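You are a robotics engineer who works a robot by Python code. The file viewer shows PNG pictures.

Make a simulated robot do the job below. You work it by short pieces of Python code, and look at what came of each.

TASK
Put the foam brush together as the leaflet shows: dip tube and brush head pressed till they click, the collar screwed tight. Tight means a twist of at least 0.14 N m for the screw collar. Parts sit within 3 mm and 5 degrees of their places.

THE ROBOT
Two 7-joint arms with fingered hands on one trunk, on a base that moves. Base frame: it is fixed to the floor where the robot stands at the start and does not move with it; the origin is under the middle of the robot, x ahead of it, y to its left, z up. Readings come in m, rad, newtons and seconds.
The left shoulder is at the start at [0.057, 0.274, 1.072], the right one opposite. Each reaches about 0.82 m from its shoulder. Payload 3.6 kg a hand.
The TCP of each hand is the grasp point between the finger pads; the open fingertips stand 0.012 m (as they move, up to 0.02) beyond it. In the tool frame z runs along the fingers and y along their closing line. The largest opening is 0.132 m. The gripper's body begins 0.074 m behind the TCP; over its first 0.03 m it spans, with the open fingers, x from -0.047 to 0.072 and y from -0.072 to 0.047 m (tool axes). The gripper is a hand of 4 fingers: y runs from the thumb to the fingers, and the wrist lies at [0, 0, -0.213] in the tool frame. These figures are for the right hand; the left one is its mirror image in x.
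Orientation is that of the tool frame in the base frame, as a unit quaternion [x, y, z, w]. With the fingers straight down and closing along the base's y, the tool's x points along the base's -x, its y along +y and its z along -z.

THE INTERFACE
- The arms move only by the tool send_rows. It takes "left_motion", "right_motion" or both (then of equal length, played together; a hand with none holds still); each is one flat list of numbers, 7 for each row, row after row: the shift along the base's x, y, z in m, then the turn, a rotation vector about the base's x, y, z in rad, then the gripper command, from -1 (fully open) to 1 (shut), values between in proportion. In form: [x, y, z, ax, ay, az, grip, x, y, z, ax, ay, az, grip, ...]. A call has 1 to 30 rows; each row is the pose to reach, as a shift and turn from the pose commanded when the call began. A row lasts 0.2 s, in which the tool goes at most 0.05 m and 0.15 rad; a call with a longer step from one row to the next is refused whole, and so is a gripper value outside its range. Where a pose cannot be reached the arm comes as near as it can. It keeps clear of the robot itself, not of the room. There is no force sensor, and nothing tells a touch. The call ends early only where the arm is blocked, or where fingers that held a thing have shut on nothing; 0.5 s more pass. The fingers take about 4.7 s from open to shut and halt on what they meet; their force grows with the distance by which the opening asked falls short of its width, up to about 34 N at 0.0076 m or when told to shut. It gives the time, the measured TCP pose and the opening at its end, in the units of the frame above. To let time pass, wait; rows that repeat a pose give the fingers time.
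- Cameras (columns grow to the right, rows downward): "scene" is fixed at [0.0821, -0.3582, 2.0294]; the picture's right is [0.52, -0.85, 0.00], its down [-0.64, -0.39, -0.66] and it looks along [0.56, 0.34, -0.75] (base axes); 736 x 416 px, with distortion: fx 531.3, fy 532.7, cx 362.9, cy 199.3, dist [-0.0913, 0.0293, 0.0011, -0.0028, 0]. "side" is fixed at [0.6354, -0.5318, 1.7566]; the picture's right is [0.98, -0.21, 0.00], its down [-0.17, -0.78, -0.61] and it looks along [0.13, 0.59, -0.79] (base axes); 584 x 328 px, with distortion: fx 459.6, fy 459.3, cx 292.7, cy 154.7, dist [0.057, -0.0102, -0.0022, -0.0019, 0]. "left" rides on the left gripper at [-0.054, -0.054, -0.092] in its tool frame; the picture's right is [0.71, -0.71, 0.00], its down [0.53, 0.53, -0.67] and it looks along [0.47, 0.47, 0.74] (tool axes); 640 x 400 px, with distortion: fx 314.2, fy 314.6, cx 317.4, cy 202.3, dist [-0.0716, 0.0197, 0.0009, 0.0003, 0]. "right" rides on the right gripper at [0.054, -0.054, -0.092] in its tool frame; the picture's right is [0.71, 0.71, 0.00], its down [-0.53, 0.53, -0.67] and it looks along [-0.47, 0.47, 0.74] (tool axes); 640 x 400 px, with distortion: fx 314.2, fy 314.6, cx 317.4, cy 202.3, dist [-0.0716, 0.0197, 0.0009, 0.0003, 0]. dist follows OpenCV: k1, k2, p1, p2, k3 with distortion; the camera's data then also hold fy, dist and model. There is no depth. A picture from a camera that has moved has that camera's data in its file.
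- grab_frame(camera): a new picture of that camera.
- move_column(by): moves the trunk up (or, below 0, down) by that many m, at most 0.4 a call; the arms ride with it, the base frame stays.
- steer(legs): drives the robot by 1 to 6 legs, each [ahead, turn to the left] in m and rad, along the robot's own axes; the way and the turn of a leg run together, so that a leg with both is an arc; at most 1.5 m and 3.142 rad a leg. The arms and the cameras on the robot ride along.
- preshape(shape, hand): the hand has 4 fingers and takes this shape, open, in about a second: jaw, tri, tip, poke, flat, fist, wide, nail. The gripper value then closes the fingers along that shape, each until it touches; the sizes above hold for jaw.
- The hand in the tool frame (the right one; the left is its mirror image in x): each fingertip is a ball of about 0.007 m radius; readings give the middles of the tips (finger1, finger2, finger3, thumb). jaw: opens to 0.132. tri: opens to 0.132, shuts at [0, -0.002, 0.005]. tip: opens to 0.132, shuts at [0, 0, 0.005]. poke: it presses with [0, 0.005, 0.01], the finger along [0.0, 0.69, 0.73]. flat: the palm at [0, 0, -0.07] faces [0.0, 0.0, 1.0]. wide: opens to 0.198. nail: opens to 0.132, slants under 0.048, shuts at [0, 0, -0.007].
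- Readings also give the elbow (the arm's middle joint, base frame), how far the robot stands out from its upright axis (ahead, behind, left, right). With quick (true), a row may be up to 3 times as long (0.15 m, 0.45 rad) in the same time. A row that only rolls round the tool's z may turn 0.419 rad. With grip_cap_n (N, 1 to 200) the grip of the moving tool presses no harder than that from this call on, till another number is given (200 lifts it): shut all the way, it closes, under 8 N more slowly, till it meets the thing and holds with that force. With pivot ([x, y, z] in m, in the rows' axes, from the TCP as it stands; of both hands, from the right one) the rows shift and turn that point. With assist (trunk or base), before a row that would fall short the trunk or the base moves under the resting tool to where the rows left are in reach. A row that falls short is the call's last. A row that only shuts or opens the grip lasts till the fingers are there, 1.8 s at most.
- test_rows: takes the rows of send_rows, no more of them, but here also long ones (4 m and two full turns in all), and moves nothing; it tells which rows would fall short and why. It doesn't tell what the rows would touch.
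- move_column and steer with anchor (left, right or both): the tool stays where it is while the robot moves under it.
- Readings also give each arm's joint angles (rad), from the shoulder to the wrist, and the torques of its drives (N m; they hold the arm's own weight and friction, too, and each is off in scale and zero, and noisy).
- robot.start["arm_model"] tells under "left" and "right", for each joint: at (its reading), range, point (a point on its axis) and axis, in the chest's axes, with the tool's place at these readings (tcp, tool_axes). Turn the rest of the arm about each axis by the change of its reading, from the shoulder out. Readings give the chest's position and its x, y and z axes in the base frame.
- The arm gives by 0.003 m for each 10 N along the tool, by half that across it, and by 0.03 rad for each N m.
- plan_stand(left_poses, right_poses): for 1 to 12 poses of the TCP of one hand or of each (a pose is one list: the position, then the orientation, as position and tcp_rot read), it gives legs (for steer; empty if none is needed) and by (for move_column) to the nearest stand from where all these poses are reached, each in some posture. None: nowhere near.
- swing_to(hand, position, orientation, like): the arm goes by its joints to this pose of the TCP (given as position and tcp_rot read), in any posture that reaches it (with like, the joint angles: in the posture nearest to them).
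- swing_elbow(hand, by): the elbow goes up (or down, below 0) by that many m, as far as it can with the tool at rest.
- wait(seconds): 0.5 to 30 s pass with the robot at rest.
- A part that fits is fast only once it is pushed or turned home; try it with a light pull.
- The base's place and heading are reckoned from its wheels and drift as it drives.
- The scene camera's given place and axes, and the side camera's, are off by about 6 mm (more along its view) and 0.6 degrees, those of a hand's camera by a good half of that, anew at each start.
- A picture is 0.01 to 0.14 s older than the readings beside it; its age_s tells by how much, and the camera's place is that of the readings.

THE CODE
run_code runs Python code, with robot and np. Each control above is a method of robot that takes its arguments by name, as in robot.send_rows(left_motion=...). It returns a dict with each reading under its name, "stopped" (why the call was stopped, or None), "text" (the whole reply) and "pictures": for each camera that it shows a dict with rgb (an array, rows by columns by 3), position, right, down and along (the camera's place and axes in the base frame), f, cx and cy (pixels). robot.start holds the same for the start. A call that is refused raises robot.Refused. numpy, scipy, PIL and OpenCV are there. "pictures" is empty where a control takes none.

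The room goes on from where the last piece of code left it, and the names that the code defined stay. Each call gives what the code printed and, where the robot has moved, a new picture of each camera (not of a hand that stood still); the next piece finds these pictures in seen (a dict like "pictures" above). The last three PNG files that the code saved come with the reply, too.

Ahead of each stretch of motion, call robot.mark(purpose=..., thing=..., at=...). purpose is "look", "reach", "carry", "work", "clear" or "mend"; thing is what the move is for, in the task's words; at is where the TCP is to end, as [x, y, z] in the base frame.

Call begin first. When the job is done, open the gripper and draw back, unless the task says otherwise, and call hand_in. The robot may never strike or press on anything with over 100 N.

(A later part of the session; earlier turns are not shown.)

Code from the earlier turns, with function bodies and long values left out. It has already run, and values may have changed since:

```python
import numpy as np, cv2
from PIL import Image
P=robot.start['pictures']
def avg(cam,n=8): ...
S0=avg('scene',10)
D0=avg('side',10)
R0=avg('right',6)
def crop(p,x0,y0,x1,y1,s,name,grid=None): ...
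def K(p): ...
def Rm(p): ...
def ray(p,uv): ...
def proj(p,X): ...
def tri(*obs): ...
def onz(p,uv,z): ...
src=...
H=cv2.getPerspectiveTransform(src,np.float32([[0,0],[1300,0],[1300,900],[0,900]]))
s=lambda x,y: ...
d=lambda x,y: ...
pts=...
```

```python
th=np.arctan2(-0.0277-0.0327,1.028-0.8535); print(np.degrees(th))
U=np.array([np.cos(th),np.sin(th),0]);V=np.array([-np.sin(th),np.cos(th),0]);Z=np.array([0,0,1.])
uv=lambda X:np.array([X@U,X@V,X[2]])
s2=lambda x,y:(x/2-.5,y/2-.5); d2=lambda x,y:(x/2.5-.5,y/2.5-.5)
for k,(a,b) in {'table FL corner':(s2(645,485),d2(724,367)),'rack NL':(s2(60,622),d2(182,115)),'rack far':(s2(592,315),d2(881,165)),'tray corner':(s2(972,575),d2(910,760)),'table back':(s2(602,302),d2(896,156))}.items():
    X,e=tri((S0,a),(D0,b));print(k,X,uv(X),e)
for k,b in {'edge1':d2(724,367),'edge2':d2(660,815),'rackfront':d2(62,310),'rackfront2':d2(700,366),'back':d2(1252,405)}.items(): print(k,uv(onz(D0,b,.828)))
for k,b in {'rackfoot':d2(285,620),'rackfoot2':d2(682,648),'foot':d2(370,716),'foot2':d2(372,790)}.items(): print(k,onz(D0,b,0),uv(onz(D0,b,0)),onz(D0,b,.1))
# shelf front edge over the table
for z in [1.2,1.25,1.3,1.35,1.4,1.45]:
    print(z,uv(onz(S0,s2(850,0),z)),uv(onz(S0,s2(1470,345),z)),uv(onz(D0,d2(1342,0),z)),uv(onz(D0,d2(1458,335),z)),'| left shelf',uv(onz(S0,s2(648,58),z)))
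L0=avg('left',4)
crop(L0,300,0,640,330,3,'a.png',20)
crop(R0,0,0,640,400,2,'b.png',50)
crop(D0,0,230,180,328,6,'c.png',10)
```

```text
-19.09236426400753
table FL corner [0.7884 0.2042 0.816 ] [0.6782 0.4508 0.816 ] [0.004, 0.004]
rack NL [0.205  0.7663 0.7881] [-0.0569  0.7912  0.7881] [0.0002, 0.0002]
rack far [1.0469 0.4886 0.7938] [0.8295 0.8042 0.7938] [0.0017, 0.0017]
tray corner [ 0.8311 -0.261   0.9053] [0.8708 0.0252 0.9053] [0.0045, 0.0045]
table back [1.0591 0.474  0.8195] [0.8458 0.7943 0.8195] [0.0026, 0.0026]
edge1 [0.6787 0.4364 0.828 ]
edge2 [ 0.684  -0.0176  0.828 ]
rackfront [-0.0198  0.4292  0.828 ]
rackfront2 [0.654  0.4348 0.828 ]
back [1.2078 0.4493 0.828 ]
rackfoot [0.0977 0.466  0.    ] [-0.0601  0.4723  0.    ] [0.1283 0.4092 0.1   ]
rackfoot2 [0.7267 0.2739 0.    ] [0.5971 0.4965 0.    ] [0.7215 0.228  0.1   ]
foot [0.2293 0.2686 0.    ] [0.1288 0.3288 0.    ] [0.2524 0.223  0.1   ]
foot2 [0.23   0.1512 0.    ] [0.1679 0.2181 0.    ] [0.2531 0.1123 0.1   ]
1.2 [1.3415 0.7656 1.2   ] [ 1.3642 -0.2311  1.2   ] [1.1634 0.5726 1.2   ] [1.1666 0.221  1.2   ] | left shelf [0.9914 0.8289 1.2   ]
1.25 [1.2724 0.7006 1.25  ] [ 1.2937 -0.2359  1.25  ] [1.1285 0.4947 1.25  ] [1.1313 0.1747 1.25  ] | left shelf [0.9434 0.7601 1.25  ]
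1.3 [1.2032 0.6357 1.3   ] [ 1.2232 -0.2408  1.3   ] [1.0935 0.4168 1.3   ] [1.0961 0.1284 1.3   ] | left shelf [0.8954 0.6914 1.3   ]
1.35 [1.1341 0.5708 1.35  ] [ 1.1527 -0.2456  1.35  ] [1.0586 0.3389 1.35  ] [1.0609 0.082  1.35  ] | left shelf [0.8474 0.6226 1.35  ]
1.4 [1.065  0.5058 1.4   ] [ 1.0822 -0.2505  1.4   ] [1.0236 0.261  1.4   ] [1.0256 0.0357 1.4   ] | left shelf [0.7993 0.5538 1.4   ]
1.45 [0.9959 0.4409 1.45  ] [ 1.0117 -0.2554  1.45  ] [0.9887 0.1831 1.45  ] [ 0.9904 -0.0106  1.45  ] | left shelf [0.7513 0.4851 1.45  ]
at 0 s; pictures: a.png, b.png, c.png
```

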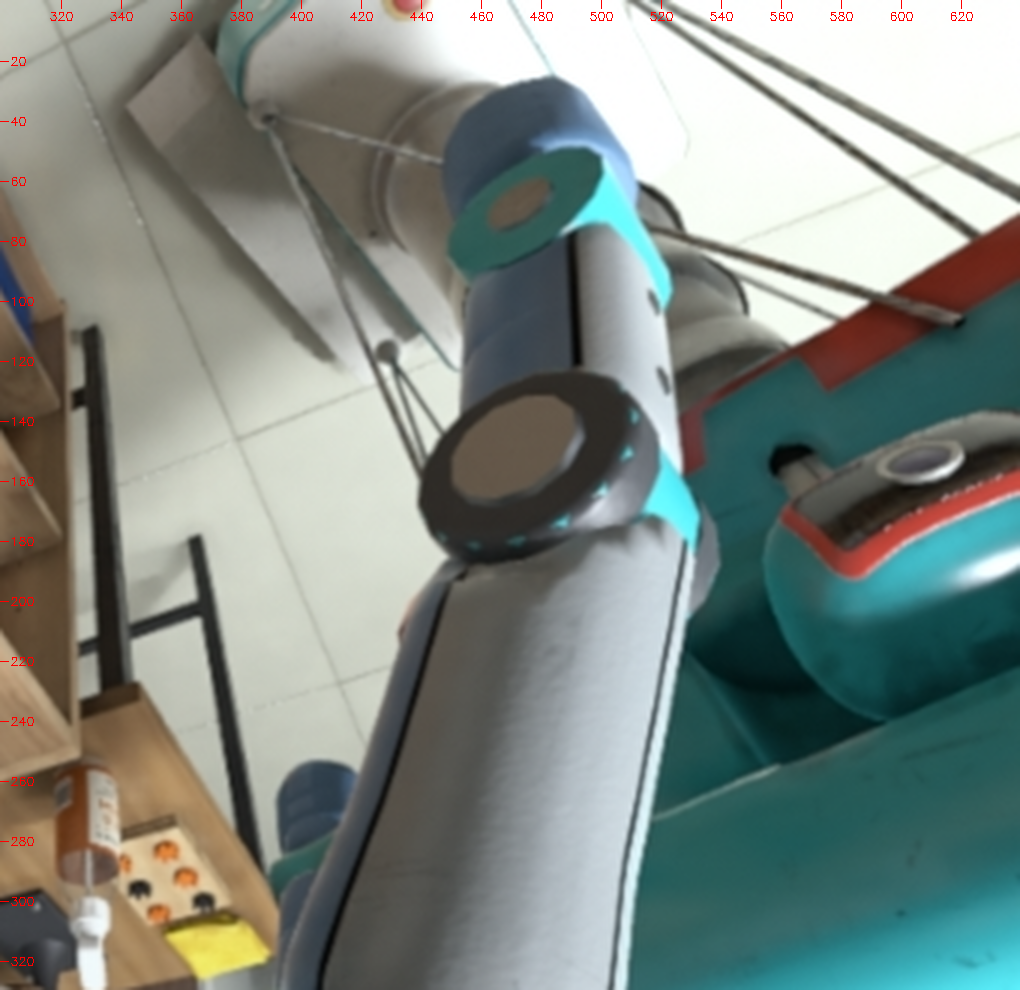

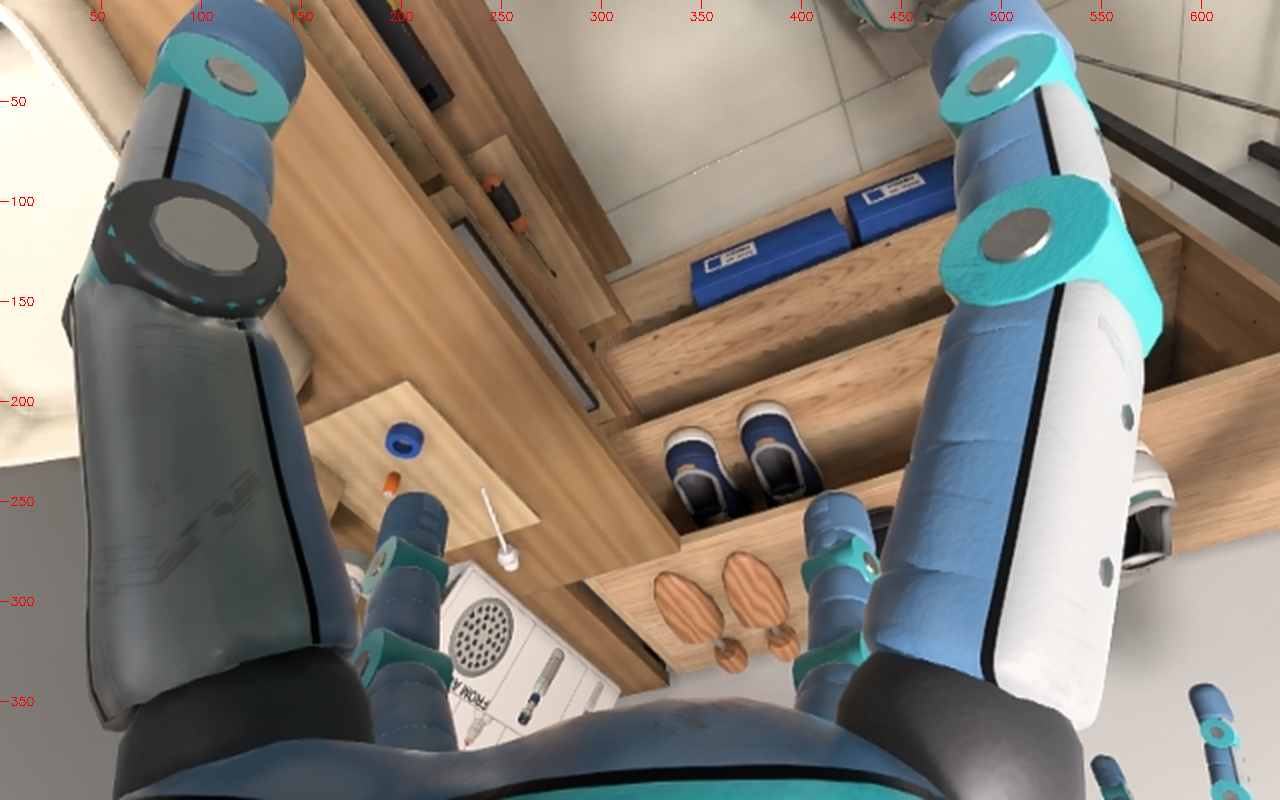

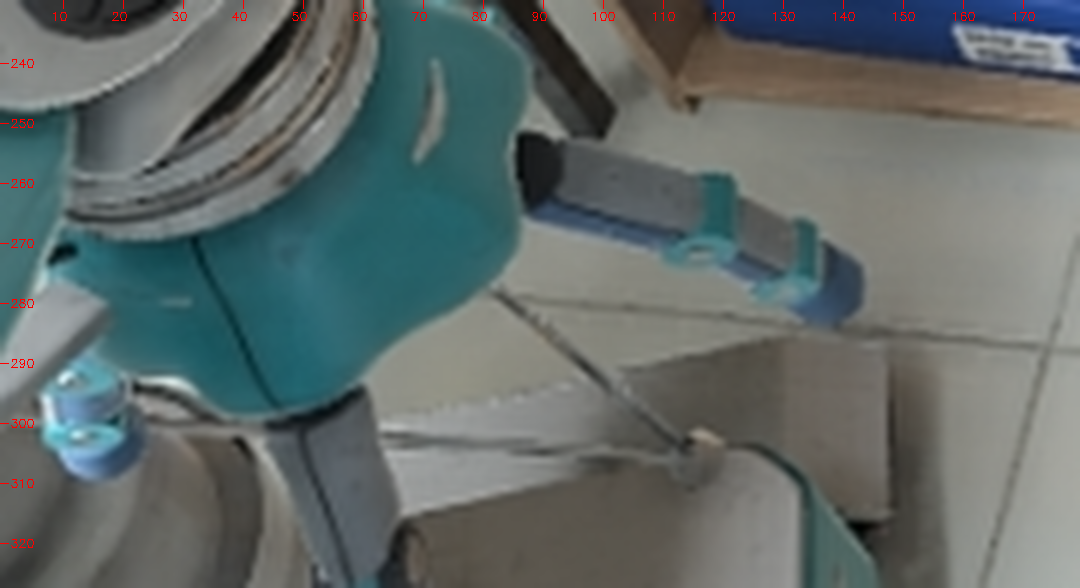

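```python
from scipy.spatial.transform import Rotation as Rot, Slerp
from scipy.optimize import least_squares
def onplane(p,px,n,c):
    o,dd=ray(p,px);return o+dd*(c-o@n)/(dd@n)
X=onplane(S0,s2(440,0),V,.815);print('left shelf back',uv(X),'front',uv(onz(S0,s2(648,50),X[2])))
W=lambda u,v,z:u*U+v*V+z*Z
AM=robot.start['arm_model']
def fk(h,q):
    m=AM[h];R=np.eye(3);t=np.zeros(3);pts=[]
    for i in range(7):
        a=np.array(m['axis'][i]);a/=np.linalg.norm(a);p=np.array(m['point'][i]);pts.append(R@p+t)
        Ri=Rot.from_rotvec(a*(q[i]-m['at'][i])).as_matrix()
        t=R@(p-Ri@p)+t;R=R@Ri
    return R@np.array(m['tcp'])+t,R@np.array(m['tool_axes']).T,np.array(pts)
st=robot.start
Cp=np.array(st['chest position']);CR=np.array(st['chest axes']).T
for h in['left','right']:
    p,R,_=fk(h,st[h+'_joint angles']);print(Cp+CR@p,(CR@R).round(3).tolist())
def ik(h,p,R,C,q0):
    Cp,CR=C;rg=np.array(AM[h]['range']);mid=rg.mean(1);hw=(rg[:,1]-rg[:,0])/2
    def f(q):
        a,b,_=fk(h,q);return np.r_[(Cp+CR@a-p)*10,Rot.from_matrix(CR@b@R.T).as_rotvec()*2,.02*((q-mid)/hw)**3,.003*(q-q0)]
    r=least_squares(f,np.clip(q0,rg[:,0]+1e-3,rg[:,1]-1e-3),bounds=(rg[:,0],rg[:,1]))
    return r.x,np.linalg.norm(r.fun[:3])/10,np.linalg.norm(r.fun[3:6])/2,Cp+CR@fk(h,r.x)[2][3]
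RD=np.diag([-1.,1,-1])
def ori(yaw,tilt,roll=0):
    "fingers lean toward table-yaw 'yaw' by 'tilt' from straight down; roll about tool z (deg)"
    return Rot.from_euler('z',th+np.radians(yaw)).as_matrix()@Rot.from_euler('y',-np.radians(tilt)).as_matrix()@RD@Rot.from_euler('z',np.radians(roll)).as_matrix()
def chest(u,v,hd,dz):
    Rz=Rot.from_euler('z',hd).as_matrix();return W(u,v,0)+Rz@(Cp+[0,0,dz]),Rz@CR
B=(.755,.28)
Lk=[('bottle',W(1.059,.276,.955),ori(0,40)),('set',W(*B,.955),ori(0,40)),('tube',W(.862,.345,.85),ori(-110,10)),
('tube hi',W(*B,1.11),ori(-50,76)),('tube in',W(*B,.975),ori(-50,76)),('orange',W(.894,.171,.86),ori(0,30,45)),('or in',W(*B,1.02),ori(0,30,45)),
('collar',W(.843,.128,.85),ori(0,0,-135)),('col hi',W(*B,1.03),ori(0,0,-135)),('col 2',W(*B,.96),ori(0,0,0)),('col 3',W(*B,.96),ori(0,0,135)),('brush',W(.902,.222,.865),ori(0,0,135)),('br hi',W(*B,1.05),ori(0,0,135))]
Rk=[('pre',W(.7,.1,1.0),ori(40,40,-20)),('hold',W(*B,.89),ori(65,75,-45))]
for dz in [0,.1,.2]:
    C=chest(.36,.076,-.25,dz);print('dz',dz)
    for h,ks in(('left',Lk),('right',Rk)):
        q=np.array(st[h+'_joint angles'])
        for n,p,R in ks:
            q,e1,e2,el=ik(h,p,R,C,q);cam=R@np.array([-.054 if h=='left' else .054,-.054,0])
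            print(f'{n:8s}',q.round(2),round(e1,3),round(e2,3),'elbow',uv(el).round(2),'cam',uv(cam).round(2))
pose=lambda p,R:list(map(float,np.r_[p,Rot.from_matrix(R).as_quat()]))
print(robot.plan_stand(left_poses=[pose(p,R) for n,p,R in Lk[:12]],right_poses=[pose(*Rk[1][1:])]*12)['text'])
```

```text
left shelf back [0.6845 0.815  1.4041] front [0.8055 0.5617 1.4041]
[0.4498 0.1396 1.1403] [[-1.0, -0.003, 0.0], [-0.003, 1.0, 0.0], [-0.0, 0.0, -1.0]]
[ 0.4121 -0.251   1.1742] [[-1.0, -0.0, -0.001], [-0.0, 1.0, 0.0], [0.001, -0.0, -1.0]]
dz 0
bottle   [ 1.77  0.68 -1.51  1.15 -1.83  1.01 -0.67] 0.0 0.0 elbow [0.69 0.45 1.13] cam [ 0.04 -0.05  0.03]
set      [ 2.32  1.11 -1.98  2.51 -2.02  1.09  0.35] 0.0 0.002 elbow [0.57 0.52 1.27] cam [ 0.04 -0.05  0.03]
tube     [ 1.52  0.99 -1.37  1.49 -1.31  1.4  -2.79] 0.0 0.0 elbow [0.64 0.55 1.09] cam [-0.07 -0.03  0.01]
tube hi  [ 0.73  1.39 -0.1   2.41 -1.59  0.69 -1.23] 0.0 0.0 elbow [0.48 0.66 1.04] cam [-0.03 -0.04  0.05]
tube in  [ 0.31  1.06 -0.11  2.46 -1.89  0.71 -1.49] 0.0 0.0 elbow [0.44 0.63 0.9 ] cam [-0.03 -0.04  0.05]
orange   [ 1.76  0.63 -1.58  1.73 -1.96  1.21 -0.85] 0.0 0.0 elbow [0.69 0.43 1.12] cam [-0.   -0.08 -0.  ]
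or in    [ 2.06  1.22 -1.42  2.32 -1.56  1.37 -0.87] 0.0 0.0 elbow [0.57 0.56 1.23] cam [-0.   -0.08 -0.  ]
collar   [ 2.45  0.18 -2.57  1.59 -2.86 -0.56 -2.17] 0.027 0.242 elbow [0.63 0.25 1.26] cam [0.   0.08 0.  ]
col hi   [ 2.68  0.68 -2.57  1.78 -2.86 -0.95 -2.26] 0.105 0.527 elbow [0.56 0.39 1.34] cam [0.   0.08 0.  ]
col 2    [ 2.97 -0.4  -2.55  2.51 -2.86  0.75 -3.  ] 0.116 1.268 elbow [0.48 0.09 1.23] cam [ 0.05 -0.05  0.  ]
col 3    [ 1.89  1.07 -1.45  1.97 -1.2   1.48 -2.74] 0.0 0.0 elbow [0.62 0.54 1.19] cam [-0.08 -0.    0.  ]
brush    [ 1.59  0.57 -1.25  1.25 -1.56  1.58 -3.  ] 0.002 0.015 elbow [0.7  0.43 1.07] cam [-0.08 -0.    0.  ]
br hi    [ 2.02  1.07 -1.35  1.82 -1.06  1.67 -2.8 ] 0.0 0.0 elbow [0.61 0.53 1.22] cam [-0.08 -0.    0.  ]
pre      [ 2.03  0.79 -1.31  2.4   1.28 -1.27 -0.33] 0.0 0.0 elbow [ 0.71 -0.25  1.22] cam [ 0.03 -0.07 -0.02]
hold     [ 1.29  0.36 -1.37  1.94  0.01 -0.8  -1.03] 0.0 0.0 elbow [ 0.74 -0.19  0.96] cam [ 0.07 -0.03  0.  ]
dz 0.1
bottle   [ 1.63  0.62 -1.57  1.15 -1.98  0.88 -0.55] 0.0 0.0 elbow [0.7  0.44 1.18] cam [ 0.04 -0.05  0.03]
set      [ 1.9   0.99 -1.93  2.51 -2.42  1.27  0.52] 0.0 0.001 elbow [0.64 0.52 1.27] cam [ 0.04 -0.05  0.03]
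tube     [ 1.34  0.9  -1.38  1.43 -1.45  1.27 -2.82] 0.0 0.0 elbow [0.65 0.54 1.13] cam [-0.07 -0.03  0.01]
tube hi  [ 1.81  1.72 -1.87  2.51 -0.73 -0.17 -2.32] 0.0 0.0 elbow [0.45 0.65 1.26] cam [-0.03 -0.04  0.05]
tube in  [ 1.17  1.5  -1.65  2.39 -1.14 -0.37 -2.31] 0.0 0.0 elbow [0.5  0.65 1.18] cam [-0.03 -0.04  0.05]
orange   [ 2.23  0.11 -2.57  1.69  0.95 -0.33 -3.  ] 0.005 0.058 elbow [0.67 0.25 1.3 ] cam [-0.   -0.08 -0.  ]
or in    [ 2.72  0.63 -2.57  2.46  0.85 -0.5  -3.  ] 0.012 0.081 elbow [0.55 0.37 1.45] cam [-0.   -0.08 -0.  ]
collar   [ 1.59  0.36 -1.56  1.3   1.61 -1.28 -1.19] 0.0 0.0 elbow [0.71 0.37 1.15] cam [0.   0.08 0.  ]
col hi   [ 1.87  1.05 -1.51  2.    1.89 -1.41 -1.16] 0.0 0.0 elbow [0.63 0.54 1.28] cam [0.   0.08 0.  ]
col 2    [ 2.3   0.82 -2.26  2.25  1.57 -0.71 -3.  ] 0.023 0.243 elbow [0.62 0.45 1.37] cam [ 0.05 -0.05  0.  ]
col 3    [ 1.77  1.01 -1.61  2.03 -1.39  1.28 -2.68] 0.0 0.0 elbow [0.64 0.53 1.25] cam [-0.08 -0.    0.  ]
brush    [ 1.52  0.52 -1.46  1.21 -1.57  1.35 -3.  ] 0.002 0.022 elbow [0.7  0.42 1.14] cam [-0.08 -0.    0.  ]
br hi    [ 1.84  1.06 -1.41  1.98 -1.24  1.49 -2.72] 0.0 0.0 elbow [0.63 0.54 1.28] cam [-0.08 -0.    0.  ]
pre      [ 1.87  0.65 -1.54  2.46  0.9  -1.29 -0.14] 0.0 0.0 elbow [ 0.74 -0.22  1.26] cam [ 0.03 -0.07 -0.02]
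hold     [ 1.06  0.29 -1.44  1.76 -0.27 -0.65 -1.  ] 0.0 0.0 elbow [ 0.7  -0.19  0.98] cam [ 0.07 -0.03  0.  ]
dz 0.2
bottle   [ 1.48  0.51 -1.64  1.01 -2.11  0.73 -0.47] 0.0 0.0 elbow [0.7  0.43 1.22] cam [ 0.04 -0.05  0.03]
set      [ 1.36  0.92 -1.74  2.38 -2.75  1.42  0.36] 0.0 0.0 elbow [0.64 0.55 1.23] cam [ 0.04 -0.05  0.03]
tube     [ 1.19  0.76 -1.4   1.25 -1.54  1.14 -2.9 ] 0.0 0.0 elbow [0.65 0.52 1.17] cam [-0.07 -0.03  0.01]
tube hi  [ 1.28  1.57 -1.66  2.44 -1.03 -0.33 -2.33] 0.0 0.0 elbow [0.49 0.65 1.3 ] cam [-0.03 -0.04  0.05]
tube in  [ 0.73  1.29 -1.39  2.16 -1.45 -0.33 -2.24] 0.0 0.0 elbow [0.49 0.65 1.18] cam [-0.03 -0.04  0.05]
orange   [ 1.42  0.41 -1.75  1.46 -2.33  1.   -0.72] 0.0 0.0 elbow [0.7  0.4  1.19] cam [-0.   -0.08 -0.  ]
or in    [ 1.59  1.02 -1.63  2.4  -2.26  1.32 -0.56] 0.0 0.0 elbow [0.64 0.55 1.3 ] cam [-0.   -0.08 -0.  ]
collar   [ 1.41  0.24 -1.6   1.1  -1.66  1.18  1.88] 0.0 0.0 elbow [0.7  0.35 1.18] cam [0.   0.08 0.  ]
col hi   [ 1.7   0.98 -1.61  2.02 -1.47  1.26  2.05] 0.0 0.0 elbow [0.65 0.53 1.33] cam [0.   0.08 0.  ]
col 2    [ 1.53  0.91 -1.62  1.98 -1.65  1.21 -0.27] 0.0 0.0 elbow [0.66 0.53 1.28] cam [ 0.05 -0.05  0.  ]
col 3    [ 1.56  0.91 -1.65  1.98 -1.64  1.18 -2.63] 0.0 0.0 elbow [0.66 0.53 1.28] cam [-0.08 -0.    0.  ]
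brush    [ 1.44  0.41 -1.66  1.08 -1.57  1.12 -3.  ] 0.006 0.051 elbow [0.7 0.4 1.2] cam [-0.08 -0.    0.  ]
br hi    [ 1.68  1.   -1.53  2.03 -1.45  1.33 -2.66] 0.0 0.0 elbow [0.64 0.54 1.33] cam [-0.08 -0.    0.  ]
pre      [ 1.57  0.54 -1.69  2.38  0.54 -1.36 -0.15] 0.0 0.0 elbow [ 0.75 -0.21  1.25] cam [ 0.03 -0.07 -0.02]
hold     [ 0.84  0.2  -1.44  1.47 -0.63 -0.43 -0.85] 0.0 0.0 elbow [ 0.65 -0.18  1.03] cam [ 0.07 -0.03  0.  ]
legs: [[0.0, -0.38], [0.4039, 0.0], [0.0, 0.119]]
by: -0.1
at 0 s; pictures: scene, side
```

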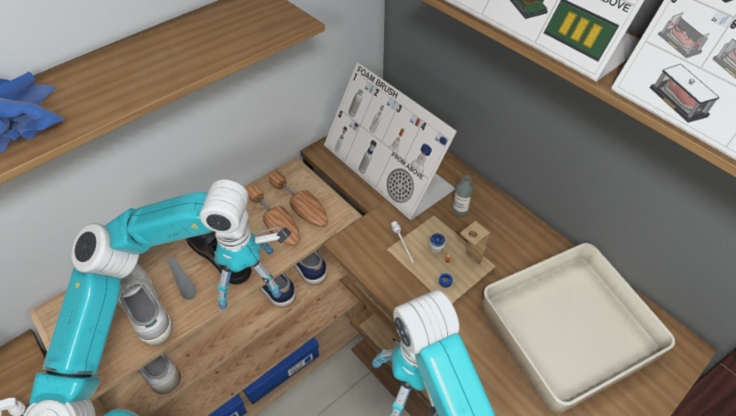

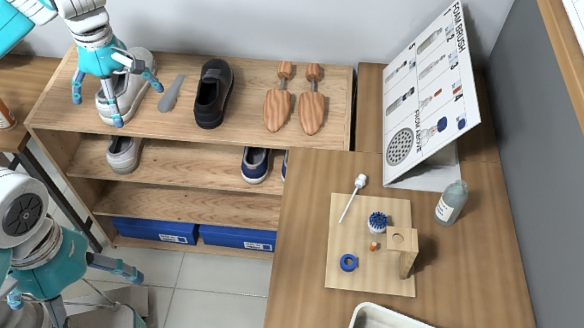

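```python
robot.mark(purpose="reach",thing="bottle",at=[1.09,-0.084,0.955])
r=robot.steer(legs=[[0.36,-0.33]])
print(r['text']);ST=r
```

```text
t: 2.9
left_position: [0.8209, -0.0602, 1.1366]
left_tcp_rot: [0.161, 0.987, 0.0, 0.0]
left_width: 0.132
left_shape: jaw
left_fingertips: [[-0.073, 0.0001, 0.0056], [0.0002, 0.0725, 0.0049], [0.0728, 0.0004, 0.0048], [-0.0003, -0.0737, 0.0043]]
left_joint angles: [2.009, 0.819, -1.072, 1.379, -1.161, 2.011, -0.424]
left_joint torques: [13.15, 2.35, 3.52, -1.91, -0.29, 0.04, 0.04]
left_elbow: [0.7693, 0.1918, 1.2159]
right_position: [0.6604, -0.4189, 1.1714]
right_tcp_rot: [0.161, 0.987, 0.001, 0.0]
right_width: 0.1318
right_shape: jaw
right_fingertips: [[0.071, 0.0003, 0.0045], [-0.0008, 0.0722, 0.0051], [-0.0717, -0.0003, 0.0051], [0.0, -0.0726, 0.0049]]
right_joint angles: [2.15, 1.175, -1.267, 1.527, 2.159, -2.012, -0.595]
right_joint torques: [10.61, 1.13, 4.14, -2.08, 0.16, -0.08, -0.08]
right_elbow: [0.4446, -0.5527, 1.2485]
trunk travel left (down, up): [-0.324, 0.352]
robot x, y, heading: [0.3551, -0.0453, -0.32]
stands out: [0.531, 0.26, 0.433, 0.514]
chest position: [0.3651, -0.0561, 1.0461]
chest axes: [[0.9453, -0.3164, -0.0795], [0.3174, 0.9483, 0.0002], [0.0753, -0.0254, 0.9968]]
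at 3 s; pictures: scene, right, left, side
```

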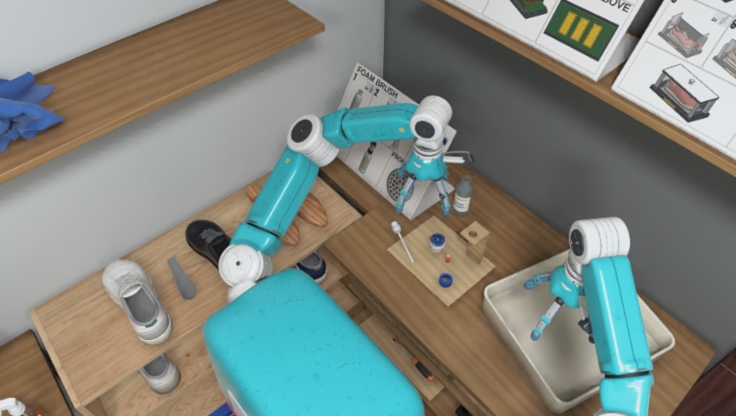

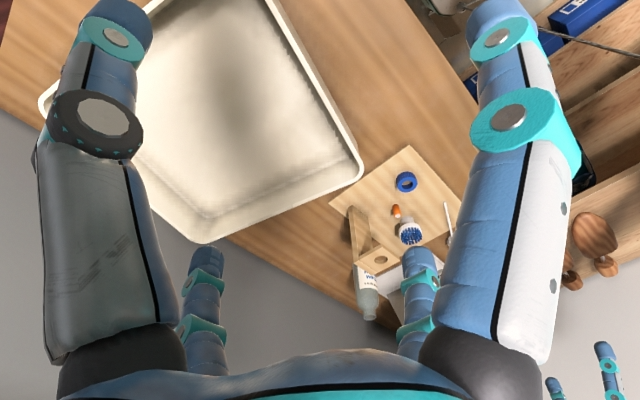

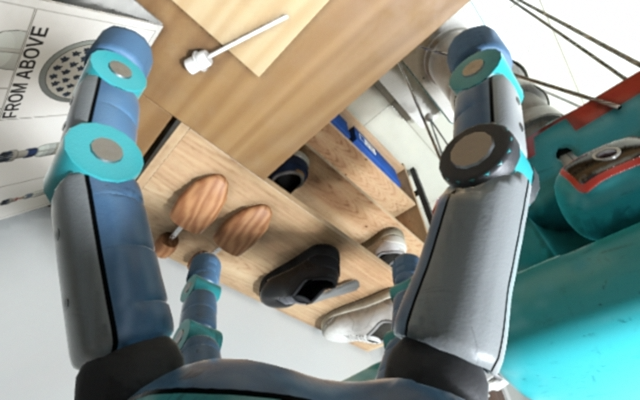

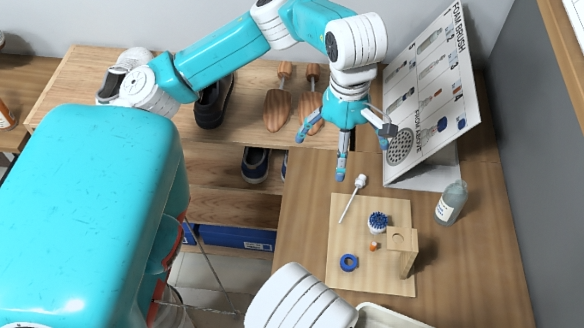

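```python
L1=avg('left',6);R1=avg('right',6);S1=avg('scene',6);D1=avg('side',6)
crop(L1,130,0,330,130,6,'a.png',10)
crop(R1,310,130,480,330,6,'b.png',10)
crop(D1,270,0,420,195,6,'c.png',10)
```

```text
at 3 s; pictures: a.png, b.png, c.png
```

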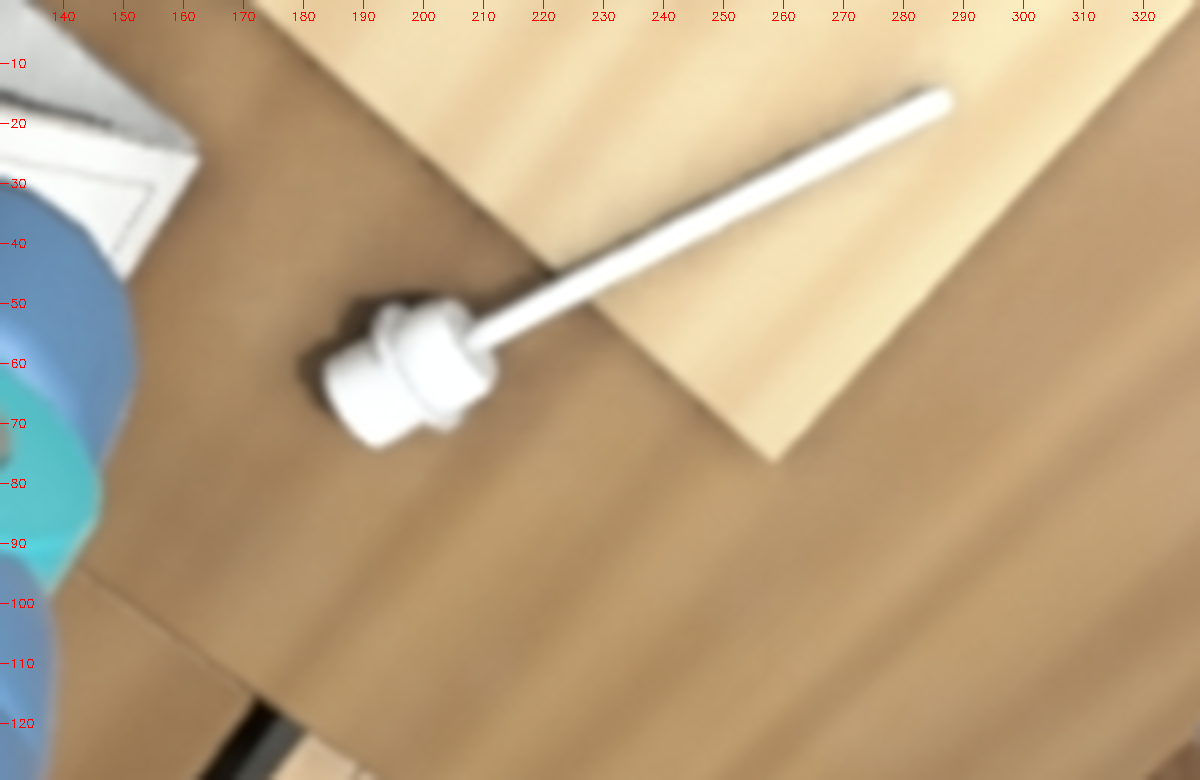

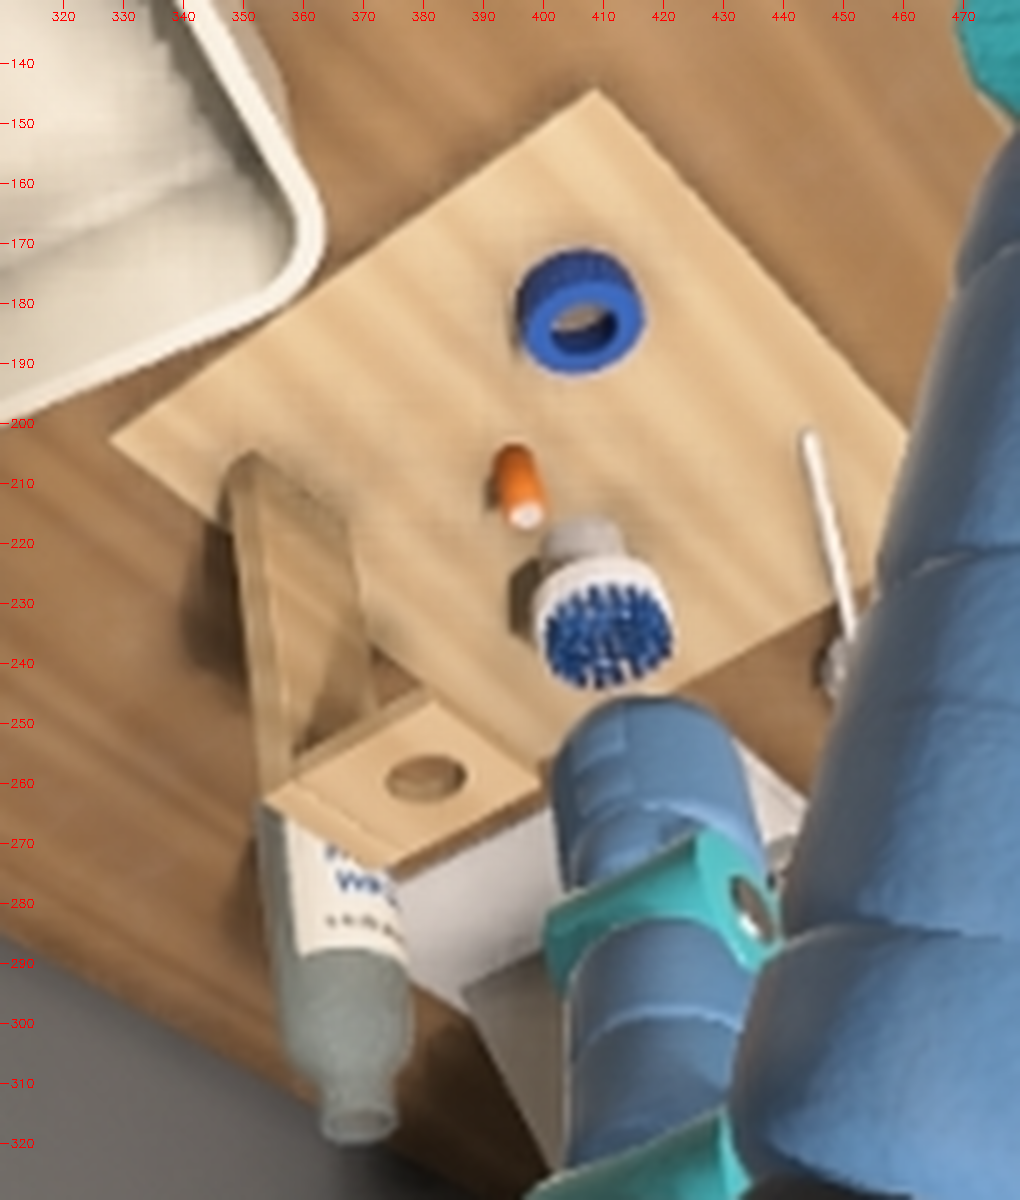

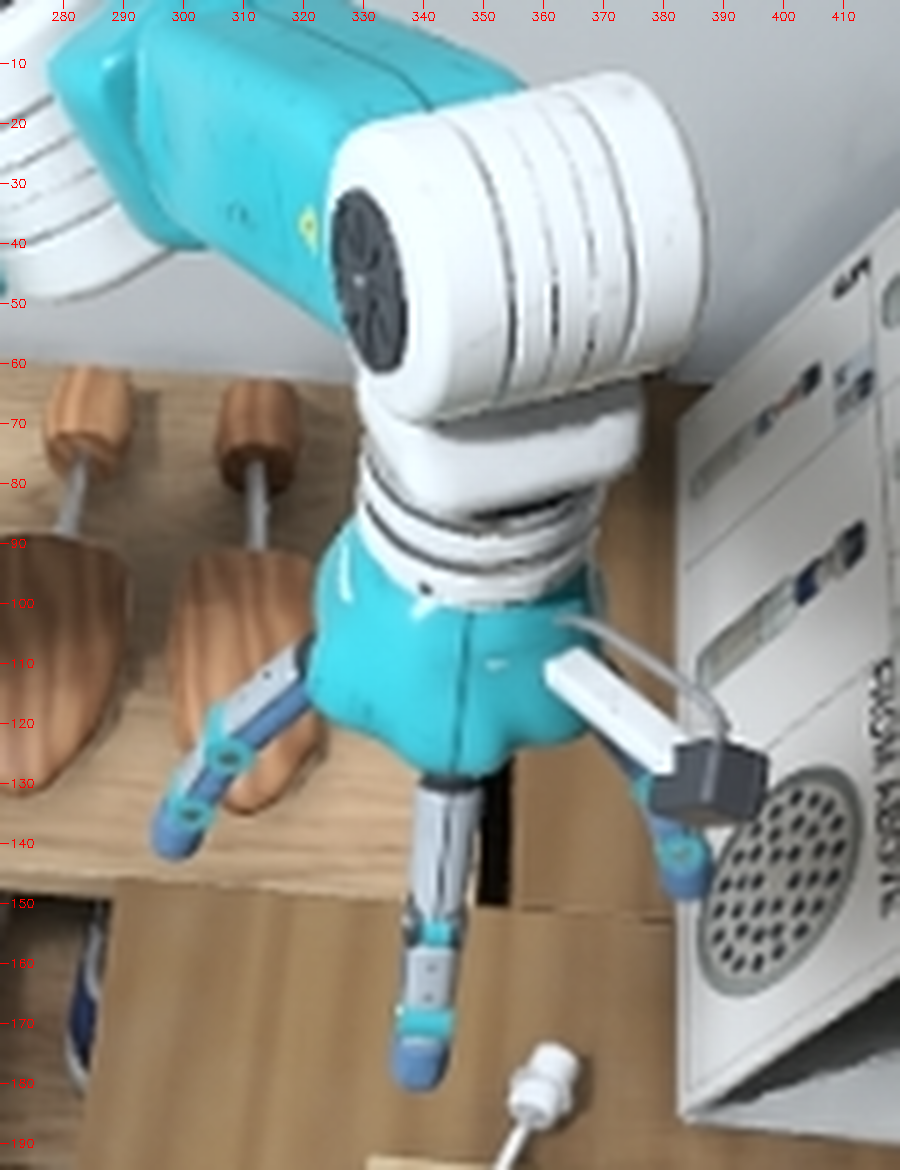

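```python
cp=lambda x0,y0,s_:(lambda x,y:(x0+x/s_-.5,y0+y/s_-.5))
VIEWS={'S':('scene',S0),'D':('side',D0),'L1':('left',L1),'R1':('right',R1)}
OBS=[]  # (view, point, px, sigma)
for k,(a,b) in pts.items():
    if k in('tubetop','bottle bot','tubeneck','stfoot'):continue
    sg=1 if k in('bottle top','brush top') else .4
    OBS+= [('S',k,a,sg),('D',k,b,sg)]
OBS.append(('D','matNR',d(68,890),.4))
def add(view,f,dic,sg=.4):
    for k,p_ in dic.items(): OBS.append((view,k,f(*p_),sg))
add('L1',cp(130,0,6),{'matNL':(773,465),'tubetip':(948,96),'leaf corner':(203,153)})
add('R1',cp(310,130,6),{'matNR':(597,86),'matFR':(106,439),'collar top':(584,327),'orange top':(527,514),'brush top':(608,648),'tubetip':(808,432),'hole':(426,778),'st4':(436,701),'st1':(545,788),'st3':(263,802),'bottle top':(360,1121)})
def toolT(r,h): return np.array(r[h+'_position']),Rot.from_quat(r[h+'_tcp_rot']).as_matrix()
KNOWN={}
p_,R_=toolT(ST,'left');tips=p_+np.array(ST['left_fingertips'])@R_.T
KNOWN['t1']=tips[3];KNOWN['t2']=tips[2];KNOWN['t3']=tips[0]
add('D',cp(270,0,6),{'t1':(419,1064),'t2':(175,834),'t3':(688,876)},1.)
CAMS=['scene','side','left','right']
CAL={c:np.zeros(6) for c in CAMS}
def cal(p,c,x=None):
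    x=CAL[c] if x is None else x
    q=dict(p);R=Rm(p);u_,_,vt=np.linalg.svd(R);R=u_@vt
    q['position']=np.array(p['position'])+R@x[:3];R2=R@Rot.from_rotvec(x[3:]).as_matrix()
    q['right'],q['down'],q['along']=R2.T;return q
PT={}
def BA(show=True):
    names=sorted({o[1] for o in OBS}-set(KNOWN));names=[n for n in names if sum(o[1]==n for o in OBS)>1]
    X0=[tri(*[(VIEWS[o[0]][1],o[2]) for o in OBS if o[1]==n])[0] for n in names]
    hv=[v for v in VIEWS if VIEWS[v][0] in('left','right')]
    def unp(x): return {c:x[6*i:6*i+6] for i,c in enumerate(CAMS)},{**dict(zip(names,x[24:24+3*len(names)].reshape(-1,3))),**KNOWN},dict(zip(hv,x[24+3*len(names):].reshape(-1,6)))
    def f(x,pr=False):
        C,Pn,E=unp(x);res=[]
        for v,(c,p) in VIEWS.items():
            q=cal(p,c,C[c]+E.get(v,0));ob=[o for o in OBS if o[0]==v and o[1] in Pn]
            if not ob: continue
            e=proj(q,np.array([Pn[o[1]] for o in ob]))-np.array([o[2] for o in ob])
            if pr: print(v,'rms',np.sqrt((e**2).mean()).round(2),[(o[1],ee.round(1).tolist()) for o,ee in zip(ob,e) if abs(ee).max()>1])
            res.append((e/np.array([o[3] for o in ob])[:,None]).ravel())
        for c in CAMS: res.append(C[c]/(np.array([.01,.01,.015,.011,.011,.011]) if c in('scene','side') else np.array([.002,.002,.003,.004,.004,.004])))
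        for v in hv: res.append(E[v]/np.array([.0006]*3+[.002]*3))
        zs=np.array([Pn[n][2] for n in names if n.startswith('mat')]);res.append((zs-zs.mean())/.0003)
        zs=np.array([Pn[n][2] for n in names if n in('st1','st2','st3','st4','hole')]);res.append((zs-zs.mean())/.0005)
        return np.concatenate(res)
    r=least_squares(f,np.r_[np.zeros(24),np.ravel(X0),np.zeros(6*len(hv))],loss='soft_l1',f_scale=2,x_scale=.01)
    C,Pn,E=unp(r.x);CAL.update(C);PT.update(Pn);f(r.x,True)
    if show:
        for c in CAMS:print(c,C[c])
        for n in names:print(f'{n:12s}',uv(Pn[n]))
BA()
```

```text
S rms 0.27 []
D rms 0.27 [('t3', [-1.1, 0.4])]
L1 rms 0.14 []
R1 rms 0.15 []
scene [-0.0006  0.0019 -0.0143 -0.0079 -0.0057  0.0098]
side [-0.0047  0.0011 -0.003  -0.0036  0.0006  0.0001]
left [ 0.0013  0.0002 -0.0002  0.0002  0.0012  0.0016]
right [ 0.0002  0.0005  0.0043 -0.001   0.0003  0.0001]
bottle top   [1.0637 0.2885 0.9332]
brush top    [0.9017 0.23   0.8488]
collar top   [0.8415 0.1368 0.8164]
hole         [0.9261 0.1398 0.9392]
leaf BL      [0.9189 0.7873 0.7915]
leaf TR      [1.0733 0.3567 1.0591]
leaf corner  [0.921  0.3572 0.7929]
matFL        [0.9846 0.3233 0.7975]
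matFR        [0.9871 0.0814 0.7975]
matNL        [0.7931 0.3222 0.7974]
matNR        [0.7944 0.0804 0.7975]
orange top   [0.8952 0.1808 0.827 ]
st1          [0.9043 0.1652 0.9394]
st2          [0.964  0.1652 0.9393]
st3          [0.9644 0.1151 0.9394]
st4          [0.9042 0.1143 0.9393]
tubetip      [0.8168 0.2369 0.8032]
at 3 s; pictures: none, as the robot has not moved
```

```python
from scipy.interpolate import PchipInterpolator, CubicSpline
CMD={h:list(toolT(ST,h)) for h in('left','right')};GR={'left':-1.,'right':-1.}
gw=lambda w:float(np.clip(1-w/.066,-1,1))
def dense(h,wps,m=400):
    Ps=[CMD[h][0]]+[np.array(w[0]) for w in wps];Rs=[CMD[h][1]]+[w[1] for w in wps]
    ln=[max(np.linalg.norm(Ps[i+1]-Ps[i]),Rot.from_matrix(Rs[i+1]@Rs[i].T).magnitude()/3,1e-5) for i in range(len(wps))]
    t=np.r_[0,np.cumsum(ln)];tt=np.linspace(0,t[-1],m)
    Pd=PchipInterpolator(t,np.array([uv(p) for p in Ps]))(tt)@np.array([U,V,Z]);Rd=Slerp(t,Rot.from_matrix(np.array(Rs)))(tt)
    ds=np.maximum(np.linalg.norm(np.diff(Pd,axis=0),axis=1),(Rd[1:]*Rd[:-1].inv()).magnitude()/3)+1e-9
    return Pd,Rd,np.r_[0,np.cumsum(ds)]
def mkrows(left=None,right=None,gl=None,gr=None,step=.04,n=None,ease=True):
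    Dn={h:dense(h,w) for h,w in(('left',left),('right',right)) if w is not None}
    Lm=max(v[2][-1] for v in Dn.values())
    def prof(n):
        w=np.minimum(1,np.minimum(np.arange(1,n+1)/2.5,np.arange(n,0,-1)/3.)) if ease else np.ones(n);return np.cumsum(w)/w.sum()
    if n is None:
        n=1
        while np.diff(np.r_[0,prof(n)]).max()*Lm>step:n+=1
    out={}
    for h,(Pd,Rd,S) in Dn.items():
        ss=np.clip(prof(n)*S[-1],0,S[-1]);Pn=np.stack([np.interp(ss,S,Pd[:,i]) for i in range(3)],1);Rn=Slerp(S,Rd)(ss)
        g=gl if h=='left' else gr;g=GR[h] if g is None else g
        out[h]=(Pn,Rn,np.array([g(i/(max(n-1,1))) for i in range(n)]) if callable(g) else np.full(n,g))
    return out
def flat(h,Pn,Rn,G):
    rv=(Rn*Rot.from_matrix(CMD[h][1]).inv()).as_rotvec()
    for i in range(1,len(rv)):
        a=np.linalg.norm(rv[i])
        if a>1e-6:
            c=[rv[i],rv[i]*(1-2*np.pi/a)];rv[i]=min(c,key=lambda z:np.linalg.norm(z-rv[i-1]))
    return [float(x) for x in np.c_[Pn-CMD[h][0],rv,G].ravel()]
def report(r,hs=('left','right')):
    print('t',r['t'],'stopped',r['stopped'],'chest',r['chest position'])
    for h in hs:
        p,R=toolT(r,h)
        print(h,'uvz',uv(p),'err mm',(uv(p-CMD[h][0])*1e3).round(1),'rot err',uv(Rot.from_matrix(R@CMD[h][1].T).as_rotvec()).round(3),'w',r[h+'_width'],'\n  q',r[h+'_joint angles'],'tau',r[h+'_joint torques'],'elbow',uv(np.array(r[h+'_elbow'])).round(2),'\n  tips',r[h+'_fingertips'])
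    ex=[l for l in r['text'].split('\n') if l.split(':')[0] not in r]
    if ex:print(ex)
def send(rows,test=False,quiet=False,**kw):
    global ST
    a={h+'_motion':flat(h,*v) for h,v in rows.items()}
    if test: print(len(list(rows.values())[0][0]),'rows:',robot.test_rows(**a)['text']);return
    r=robot.send_rows(**a,**kw);ST=r
    for h,(Pn,Rn,G) in rows.items(): CMD[h]=[Pn[-1].copy(),Rn[-1].as_matrix()];GR[h]=float(G[-1])
    if not quiet or r['stopped']:report(r,list(rows))
    return r
def go(left=None,right=None,gl=None,gr=None,step=.04,n=None,ease=True,**kw): return send(mkrows(left,right,gl,gr,step,n,ease),**kw)
Rb=ori(5,30);neck=PT['bottle top']-.009*Z
pre=neck-Rb[:,2]*.085
go(left=[(pre,Rb)],gl=gw(.06),test=True)
robot.mark(purpose="reach",thing="bottle",at=list(map(float,neck-Rb[:,2]*.01)))
r=robot.preshape(shape='tip',hand='left');report(r,['left'])
r=go(left=[(pre,Rb)],gl=gw(.06))
```

```text
9 rows: every row is in reach
left fingertips at the last pose, as now bent (base frame): [[1.12, -0.081, 1.031], [1.077, 0.005, 0.995], [0.997, -0.051, 0.959], [1.041, -0.137, 0.995]]
t 3.8 stopped None chest [0.3652, -0.056, 1.0461]
left uvz [0.7955 0.2118 1.1365] err mm [ 0.   0.2 -0.1] rot err [0. 0. 0.] w 0.132 
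  q [2.009, 0.819, -1.072, 1.379, -1.161, 2.011, -0.424] tau [13.7, 3.09, 3.39, -1.69, -0.24, 0.08, 0.05] elbow [0.66 0.43 1.22] 
  tips [[-0.0959, -0.0006, -0.0094], [0.0002, 0.0725, 0.0049], [0.0957, 0.0002, -0.009], [-0.0003, -0.0737, 0.0043]]
t 6.0 stopped None chest [0.3652, -0.056, 1.0466]
left uvz [1.0214 0.283  0.9975] err mm [ 0.1 -1.9 -0.3] rot err [ 0.002  0.002 -0.002] w 0.0579 
  q [1.822, 0.82, -1.436, 1.194, -1.677, 1.283, -0.698] tau [16.0, 3.88, 3.9, -1.58, -0.62, -0.33, -0.01] elbow [0.68 0.45 1.16] 
  tips [[-0.0941, 0.0005, -0.0068], [-0.0004, 0.0347, 0.0054], [0.0943, 0.0001, -0.0071], [-0.0001, -0.036, 0.0045]]
at 6 s; pictures: scene, left, side
```

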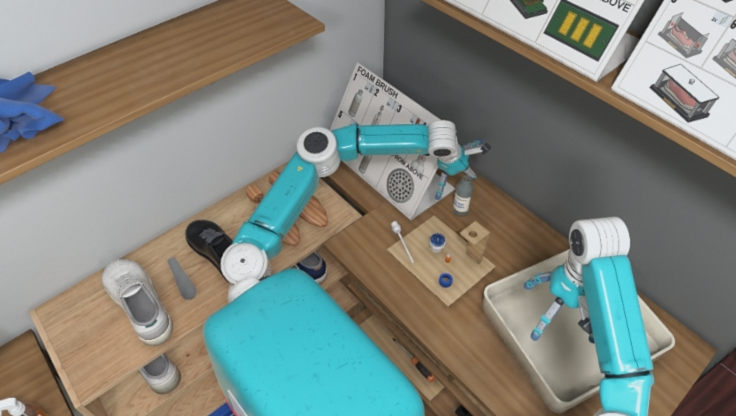

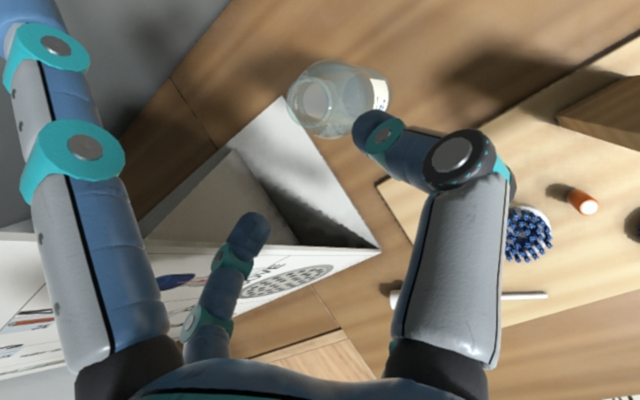

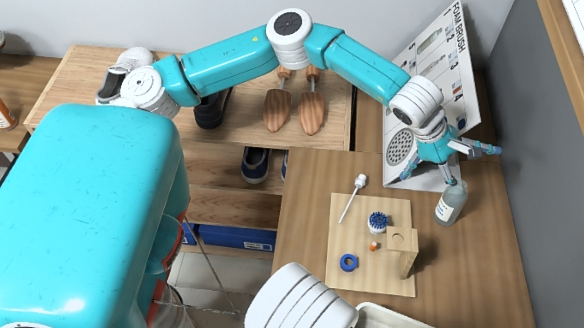

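```python
L2=avg('left',8);D2=avg('side',6)
crop(L2,260,45,410,155,8,'a.png',10)
crop(L2,350,50,640,330,4,'b.png',20)
crop(D2,380,70,510,230,7,'c.png',10)
```

```text
at 6 s; pictures: a.png, b.png, c.png
```

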